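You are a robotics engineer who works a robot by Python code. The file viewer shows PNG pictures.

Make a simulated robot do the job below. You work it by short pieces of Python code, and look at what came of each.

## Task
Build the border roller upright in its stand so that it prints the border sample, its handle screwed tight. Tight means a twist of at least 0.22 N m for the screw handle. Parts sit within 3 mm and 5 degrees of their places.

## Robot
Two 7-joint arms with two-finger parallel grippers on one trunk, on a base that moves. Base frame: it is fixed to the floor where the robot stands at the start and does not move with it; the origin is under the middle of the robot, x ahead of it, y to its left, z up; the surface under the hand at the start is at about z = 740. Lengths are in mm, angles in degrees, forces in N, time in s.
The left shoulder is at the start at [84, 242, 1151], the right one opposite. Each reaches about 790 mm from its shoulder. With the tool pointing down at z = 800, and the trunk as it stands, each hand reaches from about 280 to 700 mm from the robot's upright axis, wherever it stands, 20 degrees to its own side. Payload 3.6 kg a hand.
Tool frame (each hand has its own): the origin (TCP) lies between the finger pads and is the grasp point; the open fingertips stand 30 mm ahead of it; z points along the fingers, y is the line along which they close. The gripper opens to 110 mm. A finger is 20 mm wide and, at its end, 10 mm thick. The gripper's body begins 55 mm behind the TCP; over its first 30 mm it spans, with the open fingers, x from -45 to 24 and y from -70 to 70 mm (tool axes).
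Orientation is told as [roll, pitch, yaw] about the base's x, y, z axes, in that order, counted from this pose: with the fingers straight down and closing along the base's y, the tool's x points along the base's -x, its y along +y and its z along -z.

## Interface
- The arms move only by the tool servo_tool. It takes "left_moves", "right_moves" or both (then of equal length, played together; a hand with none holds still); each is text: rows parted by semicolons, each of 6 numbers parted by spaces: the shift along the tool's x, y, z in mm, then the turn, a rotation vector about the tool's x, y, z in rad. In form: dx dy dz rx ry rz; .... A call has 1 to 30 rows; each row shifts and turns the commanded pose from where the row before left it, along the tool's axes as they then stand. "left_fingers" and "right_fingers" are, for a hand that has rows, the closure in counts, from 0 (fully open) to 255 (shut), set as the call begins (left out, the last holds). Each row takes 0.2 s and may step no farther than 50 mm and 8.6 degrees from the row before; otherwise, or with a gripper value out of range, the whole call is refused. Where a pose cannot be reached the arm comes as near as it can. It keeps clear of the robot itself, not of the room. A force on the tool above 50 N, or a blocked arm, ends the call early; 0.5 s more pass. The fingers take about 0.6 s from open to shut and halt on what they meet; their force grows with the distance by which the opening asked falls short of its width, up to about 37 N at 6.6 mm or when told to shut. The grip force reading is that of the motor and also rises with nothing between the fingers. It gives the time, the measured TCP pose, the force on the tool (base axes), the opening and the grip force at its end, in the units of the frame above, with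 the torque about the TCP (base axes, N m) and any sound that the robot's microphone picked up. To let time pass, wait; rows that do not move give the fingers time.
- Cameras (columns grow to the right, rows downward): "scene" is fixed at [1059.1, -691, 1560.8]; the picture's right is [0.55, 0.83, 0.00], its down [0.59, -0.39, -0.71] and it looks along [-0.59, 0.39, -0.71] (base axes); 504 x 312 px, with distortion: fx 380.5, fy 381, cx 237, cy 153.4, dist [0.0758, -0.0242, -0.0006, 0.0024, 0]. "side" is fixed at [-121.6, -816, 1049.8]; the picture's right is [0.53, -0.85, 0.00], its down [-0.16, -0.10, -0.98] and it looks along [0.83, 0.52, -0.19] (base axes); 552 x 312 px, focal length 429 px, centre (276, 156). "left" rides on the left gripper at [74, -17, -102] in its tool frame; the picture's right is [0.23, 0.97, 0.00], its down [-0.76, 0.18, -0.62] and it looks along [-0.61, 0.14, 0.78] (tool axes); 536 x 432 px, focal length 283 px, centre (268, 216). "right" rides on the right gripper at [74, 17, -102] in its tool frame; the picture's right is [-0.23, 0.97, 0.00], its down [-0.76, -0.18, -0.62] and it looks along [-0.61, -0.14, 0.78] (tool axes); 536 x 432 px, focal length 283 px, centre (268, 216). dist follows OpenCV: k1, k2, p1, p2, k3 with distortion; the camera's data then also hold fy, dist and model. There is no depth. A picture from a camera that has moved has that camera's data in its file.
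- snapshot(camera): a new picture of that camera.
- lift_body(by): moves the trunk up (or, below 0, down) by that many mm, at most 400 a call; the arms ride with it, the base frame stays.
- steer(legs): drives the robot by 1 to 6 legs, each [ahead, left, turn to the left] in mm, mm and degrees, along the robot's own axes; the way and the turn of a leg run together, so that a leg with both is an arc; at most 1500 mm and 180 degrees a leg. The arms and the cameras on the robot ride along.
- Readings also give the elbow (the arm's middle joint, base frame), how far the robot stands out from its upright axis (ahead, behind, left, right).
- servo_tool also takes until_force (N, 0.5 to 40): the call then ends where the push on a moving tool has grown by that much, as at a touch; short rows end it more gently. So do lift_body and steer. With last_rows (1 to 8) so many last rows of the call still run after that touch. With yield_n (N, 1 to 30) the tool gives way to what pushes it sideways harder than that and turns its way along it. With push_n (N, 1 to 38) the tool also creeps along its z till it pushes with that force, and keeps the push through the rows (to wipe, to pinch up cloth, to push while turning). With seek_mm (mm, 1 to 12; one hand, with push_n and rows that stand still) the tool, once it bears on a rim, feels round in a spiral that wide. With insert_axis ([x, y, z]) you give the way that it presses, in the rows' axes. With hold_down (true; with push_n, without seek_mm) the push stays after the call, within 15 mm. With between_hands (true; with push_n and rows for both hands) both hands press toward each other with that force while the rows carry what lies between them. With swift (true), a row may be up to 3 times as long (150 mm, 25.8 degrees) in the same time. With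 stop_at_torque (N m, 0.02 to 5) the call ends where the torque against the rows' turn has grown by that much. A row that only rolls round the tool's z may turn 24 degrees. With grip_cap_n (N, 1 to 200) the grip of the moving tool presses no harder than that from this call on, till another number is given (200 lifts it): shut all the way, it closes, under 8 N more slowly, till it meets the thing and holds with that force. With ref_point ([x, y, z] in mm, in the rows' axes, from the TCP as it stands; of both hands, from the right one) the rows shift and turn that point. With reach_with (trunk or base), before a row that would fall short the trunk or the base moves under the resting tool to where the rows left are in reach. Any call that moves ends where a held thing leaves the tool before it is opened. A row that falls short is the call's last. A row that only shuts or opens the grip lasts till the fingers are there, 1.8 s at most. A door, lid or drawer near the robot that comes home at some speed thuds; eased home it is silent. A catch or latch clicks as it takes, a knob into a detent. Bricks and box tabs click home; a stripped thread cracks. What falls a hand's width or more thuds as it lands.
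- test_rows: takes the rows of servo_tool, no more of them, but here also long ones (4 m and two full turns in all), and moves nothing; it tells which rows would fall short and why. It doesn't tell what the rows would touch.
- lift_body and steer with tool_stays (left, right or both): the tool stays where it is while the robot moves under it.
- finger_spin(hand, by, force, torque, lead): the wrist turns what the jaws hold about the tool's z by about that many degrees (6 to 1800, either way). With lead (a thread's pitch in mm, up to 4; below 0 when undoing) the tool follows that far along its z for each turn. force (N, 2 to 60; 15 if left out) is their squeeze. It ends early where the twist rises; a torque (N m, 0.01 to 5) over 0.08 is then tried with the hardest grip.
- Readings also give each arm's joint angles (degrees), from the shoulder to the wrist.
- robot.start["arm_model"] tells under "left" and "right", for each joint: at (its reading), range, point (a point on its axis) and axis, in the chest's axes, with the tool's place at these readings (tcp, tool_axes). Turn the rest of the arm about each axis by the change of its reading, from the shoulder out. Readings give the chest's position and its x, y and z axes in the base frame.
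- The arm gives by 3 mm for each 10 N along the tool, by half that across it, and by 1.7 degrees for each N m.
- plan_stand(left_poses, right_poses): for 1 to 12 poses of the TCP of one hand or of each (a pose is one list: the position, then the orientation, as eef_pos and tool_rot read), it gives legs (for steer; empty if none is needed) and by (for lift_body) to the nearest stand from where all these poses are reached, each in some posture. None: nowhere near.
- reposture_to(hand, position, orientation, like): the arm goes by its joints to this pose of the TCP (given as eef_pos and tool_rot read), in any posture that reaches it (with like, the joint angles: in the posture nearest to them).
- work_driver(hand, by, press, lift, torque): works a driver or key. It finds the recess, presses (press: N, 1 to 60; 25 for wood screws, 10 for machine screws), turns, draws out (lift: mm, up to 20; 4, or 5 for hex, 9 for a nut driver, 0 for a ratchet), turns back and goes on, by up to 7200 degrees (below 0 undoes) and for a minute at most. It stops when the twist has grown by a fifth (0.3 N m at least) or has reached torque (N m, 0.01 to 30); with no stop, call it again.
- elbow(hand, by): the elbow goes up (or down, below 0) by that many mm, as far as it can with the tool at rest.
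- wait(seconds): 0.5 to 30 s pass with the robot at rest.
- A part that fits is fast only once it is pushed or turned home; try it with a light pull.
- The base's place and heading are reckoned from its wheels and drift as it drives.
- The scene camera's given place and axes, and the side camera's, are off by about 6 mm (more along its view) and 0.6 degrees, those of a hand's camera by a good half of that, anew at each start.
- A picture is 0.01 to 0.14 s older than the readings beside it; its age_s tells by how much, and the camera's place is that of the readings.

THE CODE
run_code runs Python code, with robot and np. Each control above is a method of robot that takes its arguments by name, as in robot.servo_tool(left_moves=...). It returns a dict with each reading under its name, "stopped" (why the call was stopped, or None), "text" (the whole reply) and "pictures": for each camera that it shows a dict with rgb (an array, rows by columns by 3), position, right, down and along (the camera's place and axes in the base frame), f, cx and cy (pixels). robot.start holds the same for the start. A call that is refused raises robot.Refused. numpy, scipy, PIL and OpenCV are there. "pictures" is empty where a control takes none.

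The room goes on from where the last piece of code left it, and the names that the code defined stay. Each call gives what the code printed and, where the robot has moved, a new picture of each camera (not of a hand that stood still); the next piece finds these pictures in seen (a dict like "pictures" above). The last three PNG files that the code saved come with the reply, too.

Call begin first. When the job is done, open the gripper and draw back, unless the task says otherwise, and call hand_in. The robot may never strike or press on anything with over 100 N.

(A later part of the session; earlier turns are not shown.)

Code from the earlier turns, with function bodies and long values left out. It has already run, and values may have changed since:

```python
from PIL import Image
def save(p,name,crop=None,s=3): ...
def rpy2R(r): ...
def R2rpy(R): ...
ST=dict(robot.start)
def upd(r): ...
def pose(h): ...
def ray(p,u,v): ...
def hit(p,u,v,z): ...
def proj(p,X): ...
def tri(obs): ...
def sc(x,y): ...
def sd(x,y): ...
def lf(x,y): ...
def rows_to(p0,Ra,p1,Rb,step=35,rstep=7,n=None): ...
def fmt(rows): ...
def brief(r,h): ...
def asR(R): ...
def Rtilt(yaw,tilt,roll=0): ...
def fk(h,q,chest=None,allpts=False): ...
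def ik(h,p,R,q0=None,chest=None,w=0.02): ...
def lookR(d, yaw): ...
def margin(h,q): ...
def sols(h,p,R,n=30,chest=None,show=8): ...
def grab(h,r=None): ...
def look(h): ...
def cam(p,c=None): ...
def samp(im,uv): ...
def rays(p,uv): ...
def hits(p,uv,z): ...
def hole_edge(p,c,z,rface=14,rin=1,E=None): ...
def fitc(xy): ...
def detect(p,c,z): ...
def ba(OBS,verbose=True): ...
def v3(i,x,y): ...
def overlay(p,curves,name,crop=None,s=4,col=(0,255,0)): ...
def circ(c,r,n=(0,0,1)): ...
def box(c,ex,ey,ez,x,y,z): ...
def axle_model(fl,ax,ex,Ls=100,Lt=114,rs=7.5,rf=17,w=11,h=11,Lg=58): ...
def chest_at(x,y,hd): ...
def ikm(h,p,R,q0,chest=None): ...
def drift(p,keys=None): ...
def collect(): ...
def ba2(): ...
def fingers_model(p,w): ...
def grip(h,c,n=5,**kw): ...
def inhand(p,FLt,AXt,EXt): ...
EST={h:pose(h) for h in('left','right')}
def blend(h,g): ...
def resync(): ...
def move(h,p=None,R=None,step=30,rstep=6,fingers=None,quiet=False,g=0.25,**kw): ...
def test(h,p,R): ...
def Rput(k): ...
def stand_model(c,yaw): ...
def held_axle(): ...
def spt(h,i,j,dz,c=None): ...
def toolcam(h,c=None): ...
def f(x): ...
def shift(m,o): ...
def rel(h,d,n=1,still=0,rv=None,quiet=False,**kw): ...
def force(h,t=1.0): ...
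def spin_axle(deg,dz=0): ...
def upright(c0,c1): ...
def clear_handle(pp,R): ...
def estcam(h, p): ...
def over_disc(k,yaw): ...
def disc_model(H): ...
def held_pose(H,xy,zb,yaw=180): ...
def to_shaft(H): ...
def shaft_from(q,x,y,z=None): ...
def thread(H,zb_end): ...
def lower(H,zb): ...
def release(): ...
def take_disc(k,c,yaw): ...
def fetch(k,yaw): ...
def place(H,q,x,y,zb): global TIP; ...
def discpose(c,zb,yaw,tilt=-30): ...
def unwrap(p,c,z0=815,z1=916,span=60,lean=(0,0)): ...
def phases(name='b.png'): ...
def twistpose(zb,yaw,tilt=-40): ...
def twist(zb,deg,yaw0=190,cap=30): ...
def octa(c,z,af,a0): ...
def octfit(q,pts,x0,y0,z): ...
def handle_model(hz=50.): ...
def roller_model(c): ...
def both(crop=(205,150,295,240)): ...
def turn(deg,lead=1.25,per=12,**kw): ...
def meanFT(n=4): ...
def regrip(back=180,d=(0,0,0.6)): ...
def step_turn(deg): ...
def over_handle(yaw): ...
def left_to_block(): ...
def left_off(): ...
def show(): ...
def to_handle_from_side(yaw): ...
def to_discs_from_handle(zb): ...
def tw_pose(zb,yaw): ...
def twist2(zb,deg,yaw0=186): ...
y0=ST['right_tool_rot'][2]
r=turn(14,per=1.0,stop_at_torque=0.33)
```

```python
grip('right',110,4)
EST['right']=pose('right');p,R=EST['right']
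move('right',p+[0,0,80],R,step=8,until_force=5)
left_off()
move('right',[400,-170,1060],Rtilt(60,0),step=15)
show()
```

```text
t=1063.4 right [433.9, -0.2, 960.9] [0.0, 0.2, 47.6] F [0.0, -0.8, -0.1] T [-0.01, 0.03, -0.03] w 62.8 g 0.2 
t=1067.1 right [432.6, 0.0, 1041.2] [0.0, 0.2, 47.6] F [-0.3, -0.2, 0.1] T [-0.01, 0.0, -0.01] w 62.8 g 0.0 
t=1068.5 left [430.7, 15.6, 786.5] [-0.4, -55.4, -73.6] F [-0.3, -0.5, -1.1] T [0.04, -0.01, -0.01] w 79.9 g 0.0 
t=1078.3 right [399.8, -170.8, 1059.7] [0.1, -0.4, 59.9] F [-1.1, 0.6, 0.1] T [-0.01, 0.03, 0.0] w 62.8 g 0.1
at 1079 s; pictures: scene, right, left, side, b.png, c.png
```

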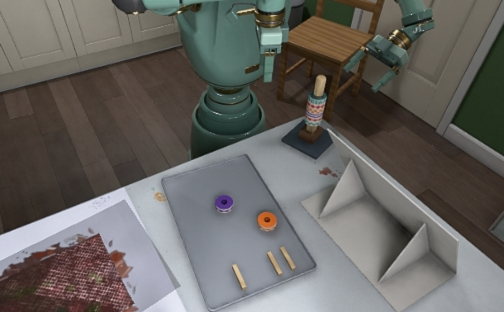

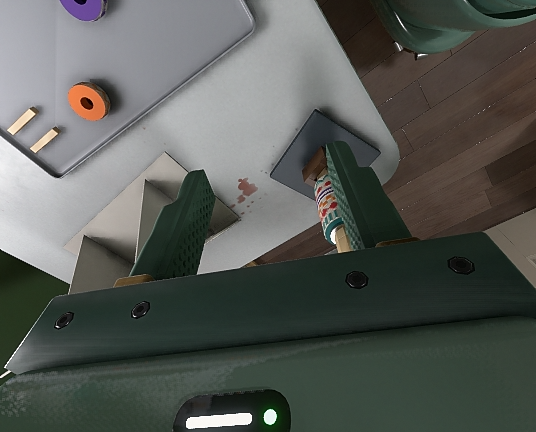

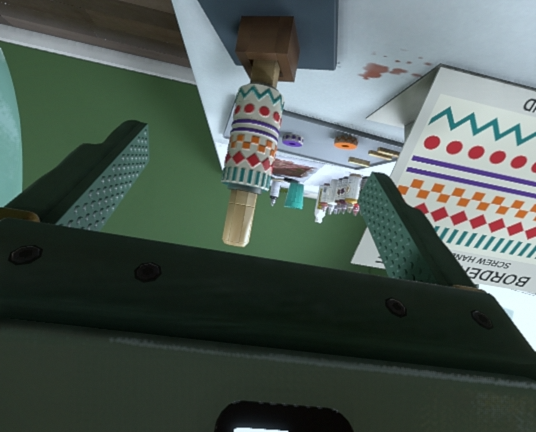

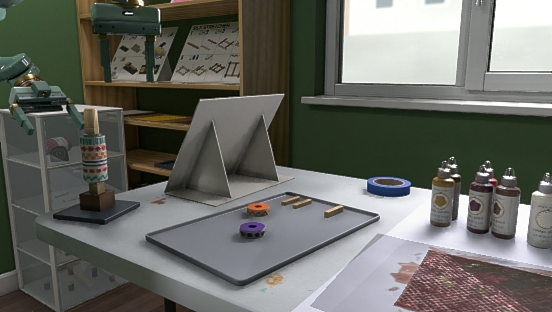

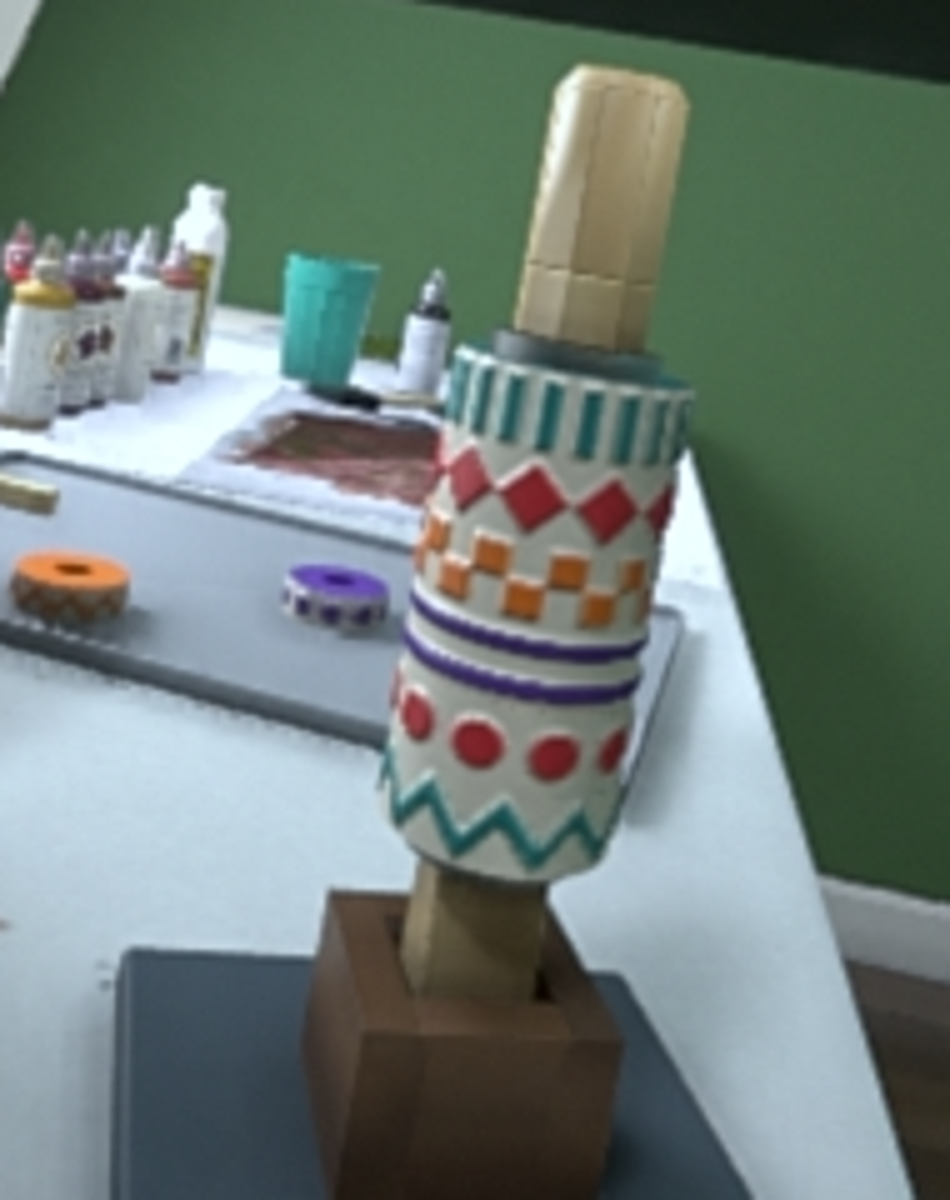

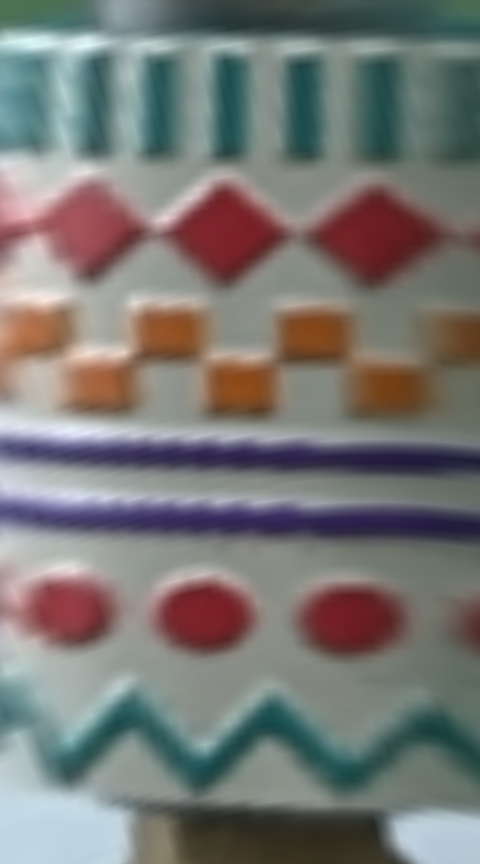

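```python
b=look('left')
im=Image.fromarray(b['rgb']).rotate(180).crop((0,130,340,432)).resize((1360,1208),Image.LANCZOS);im.save('a.png')
grip('right',0,4)
p,R=EST['left'];move('left',p+[-30,50,70],R,step=12,until_force=5,fingers=0)
r=robot.wait(seconds=3);print(r['text'][-300:])
```

```text
t=1080.6 right [399.8, -170.9, 1059.7] [0.1, -0.1, 59.9] F [-0.5, -0.1, 0.2] T [0.03, 0.03, -0.01] w 109.9 g 0.1 
t=1084.7 left [418.7, 220.3, 1004.9] [-0.1, -52.0, -94.8] F [0.5, 0.3, 1.1] T [0.02, 0.0, -0.03] w 109.8 g 0.0 
4, 43.3]
right_elbow: [270.6, -430.9, 1245.6]
trunk travel left (down, up): [-241.0, 522.0]
robot x, y, heading: [-38.2, 2.4, 0.2]
stands out: [535.0, 299.0, 593.0, 497.0]
chest position: [34.0, -0.5, 1127.7]
chest axes: [[0.9785, -0.0009, -0.2064], [0.0009, 1.0, -0.0001], [0.2064, -0.0001, 0.9785]]
at 1088 s; pictures: scene, right, left, side, a.png
```

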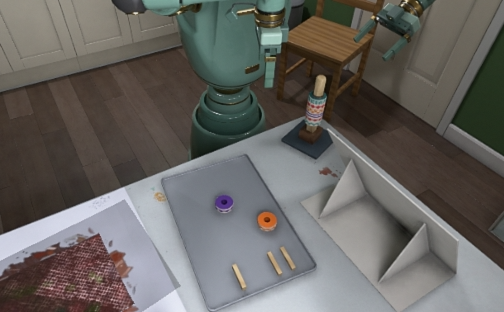

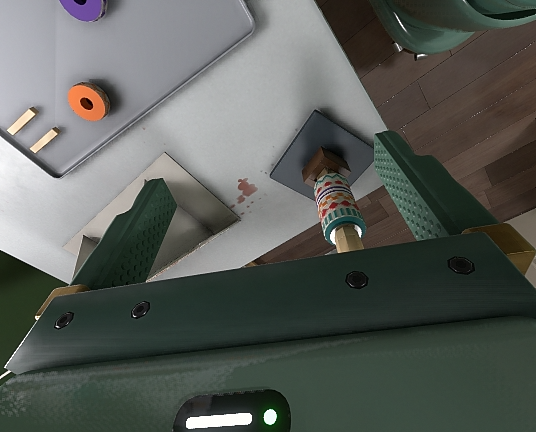

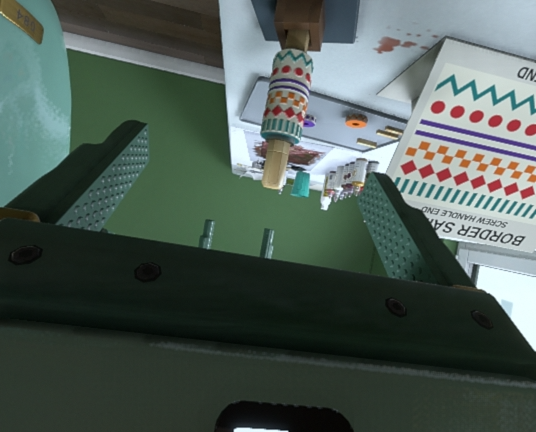

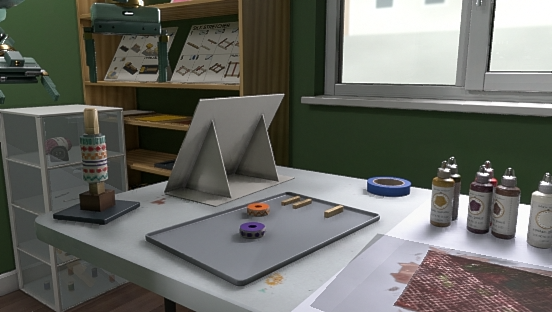

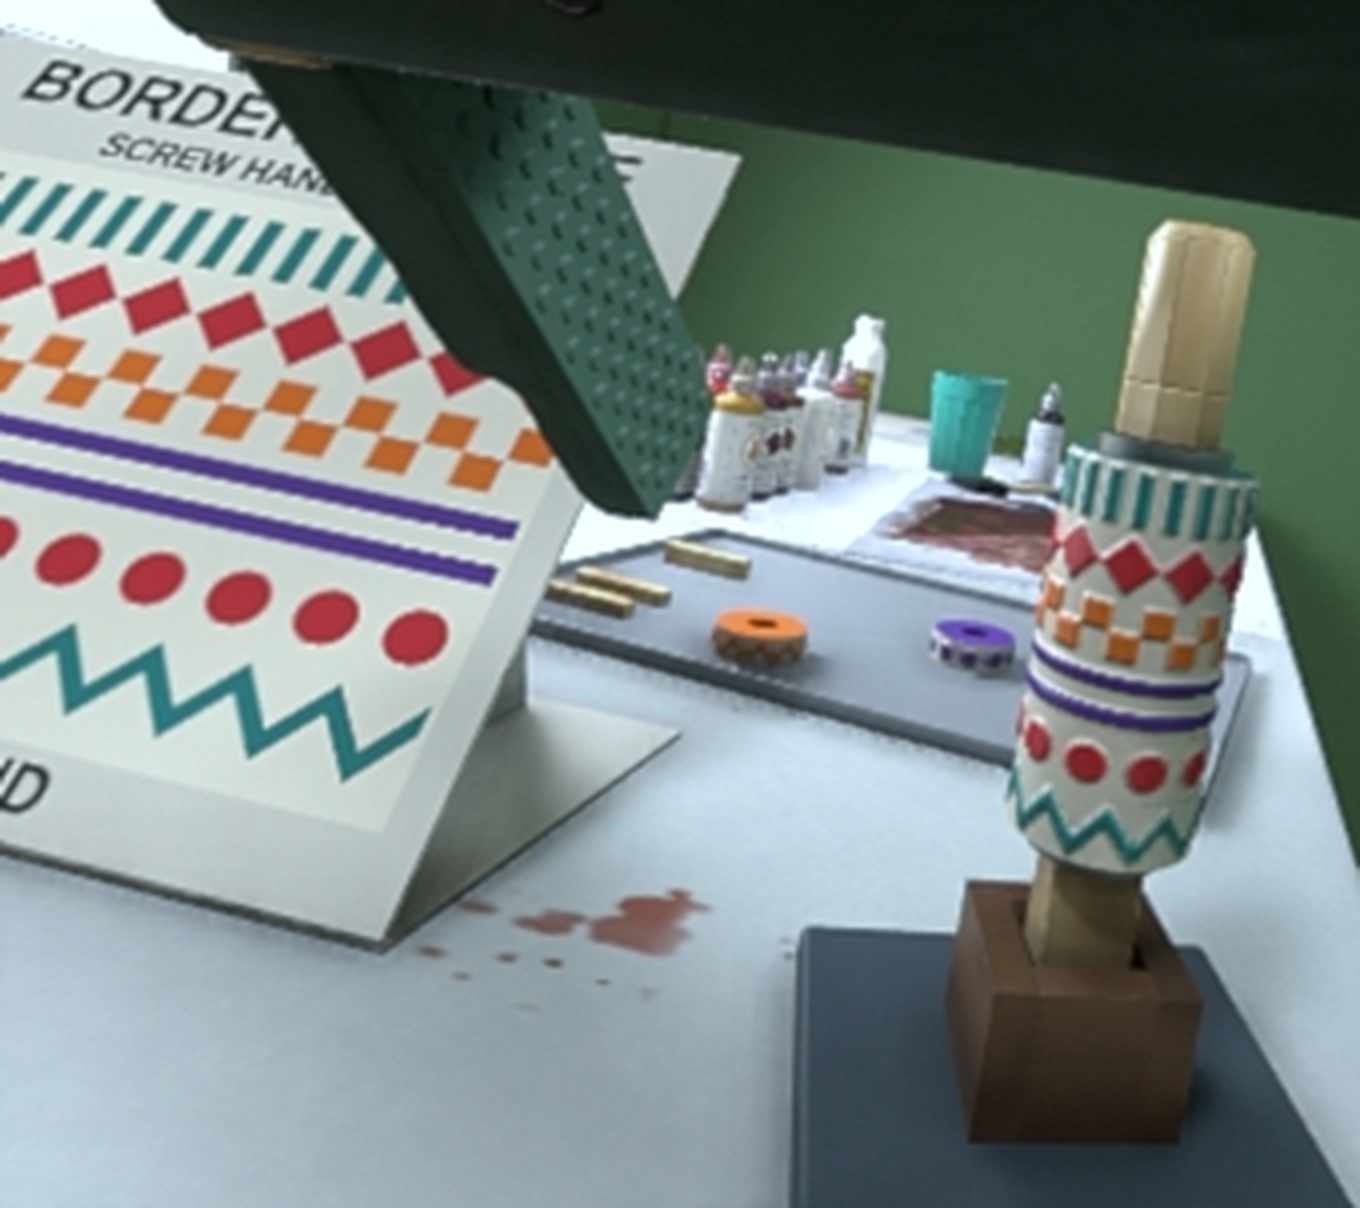

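Request:
hand_in()

```text
Handed in.
```

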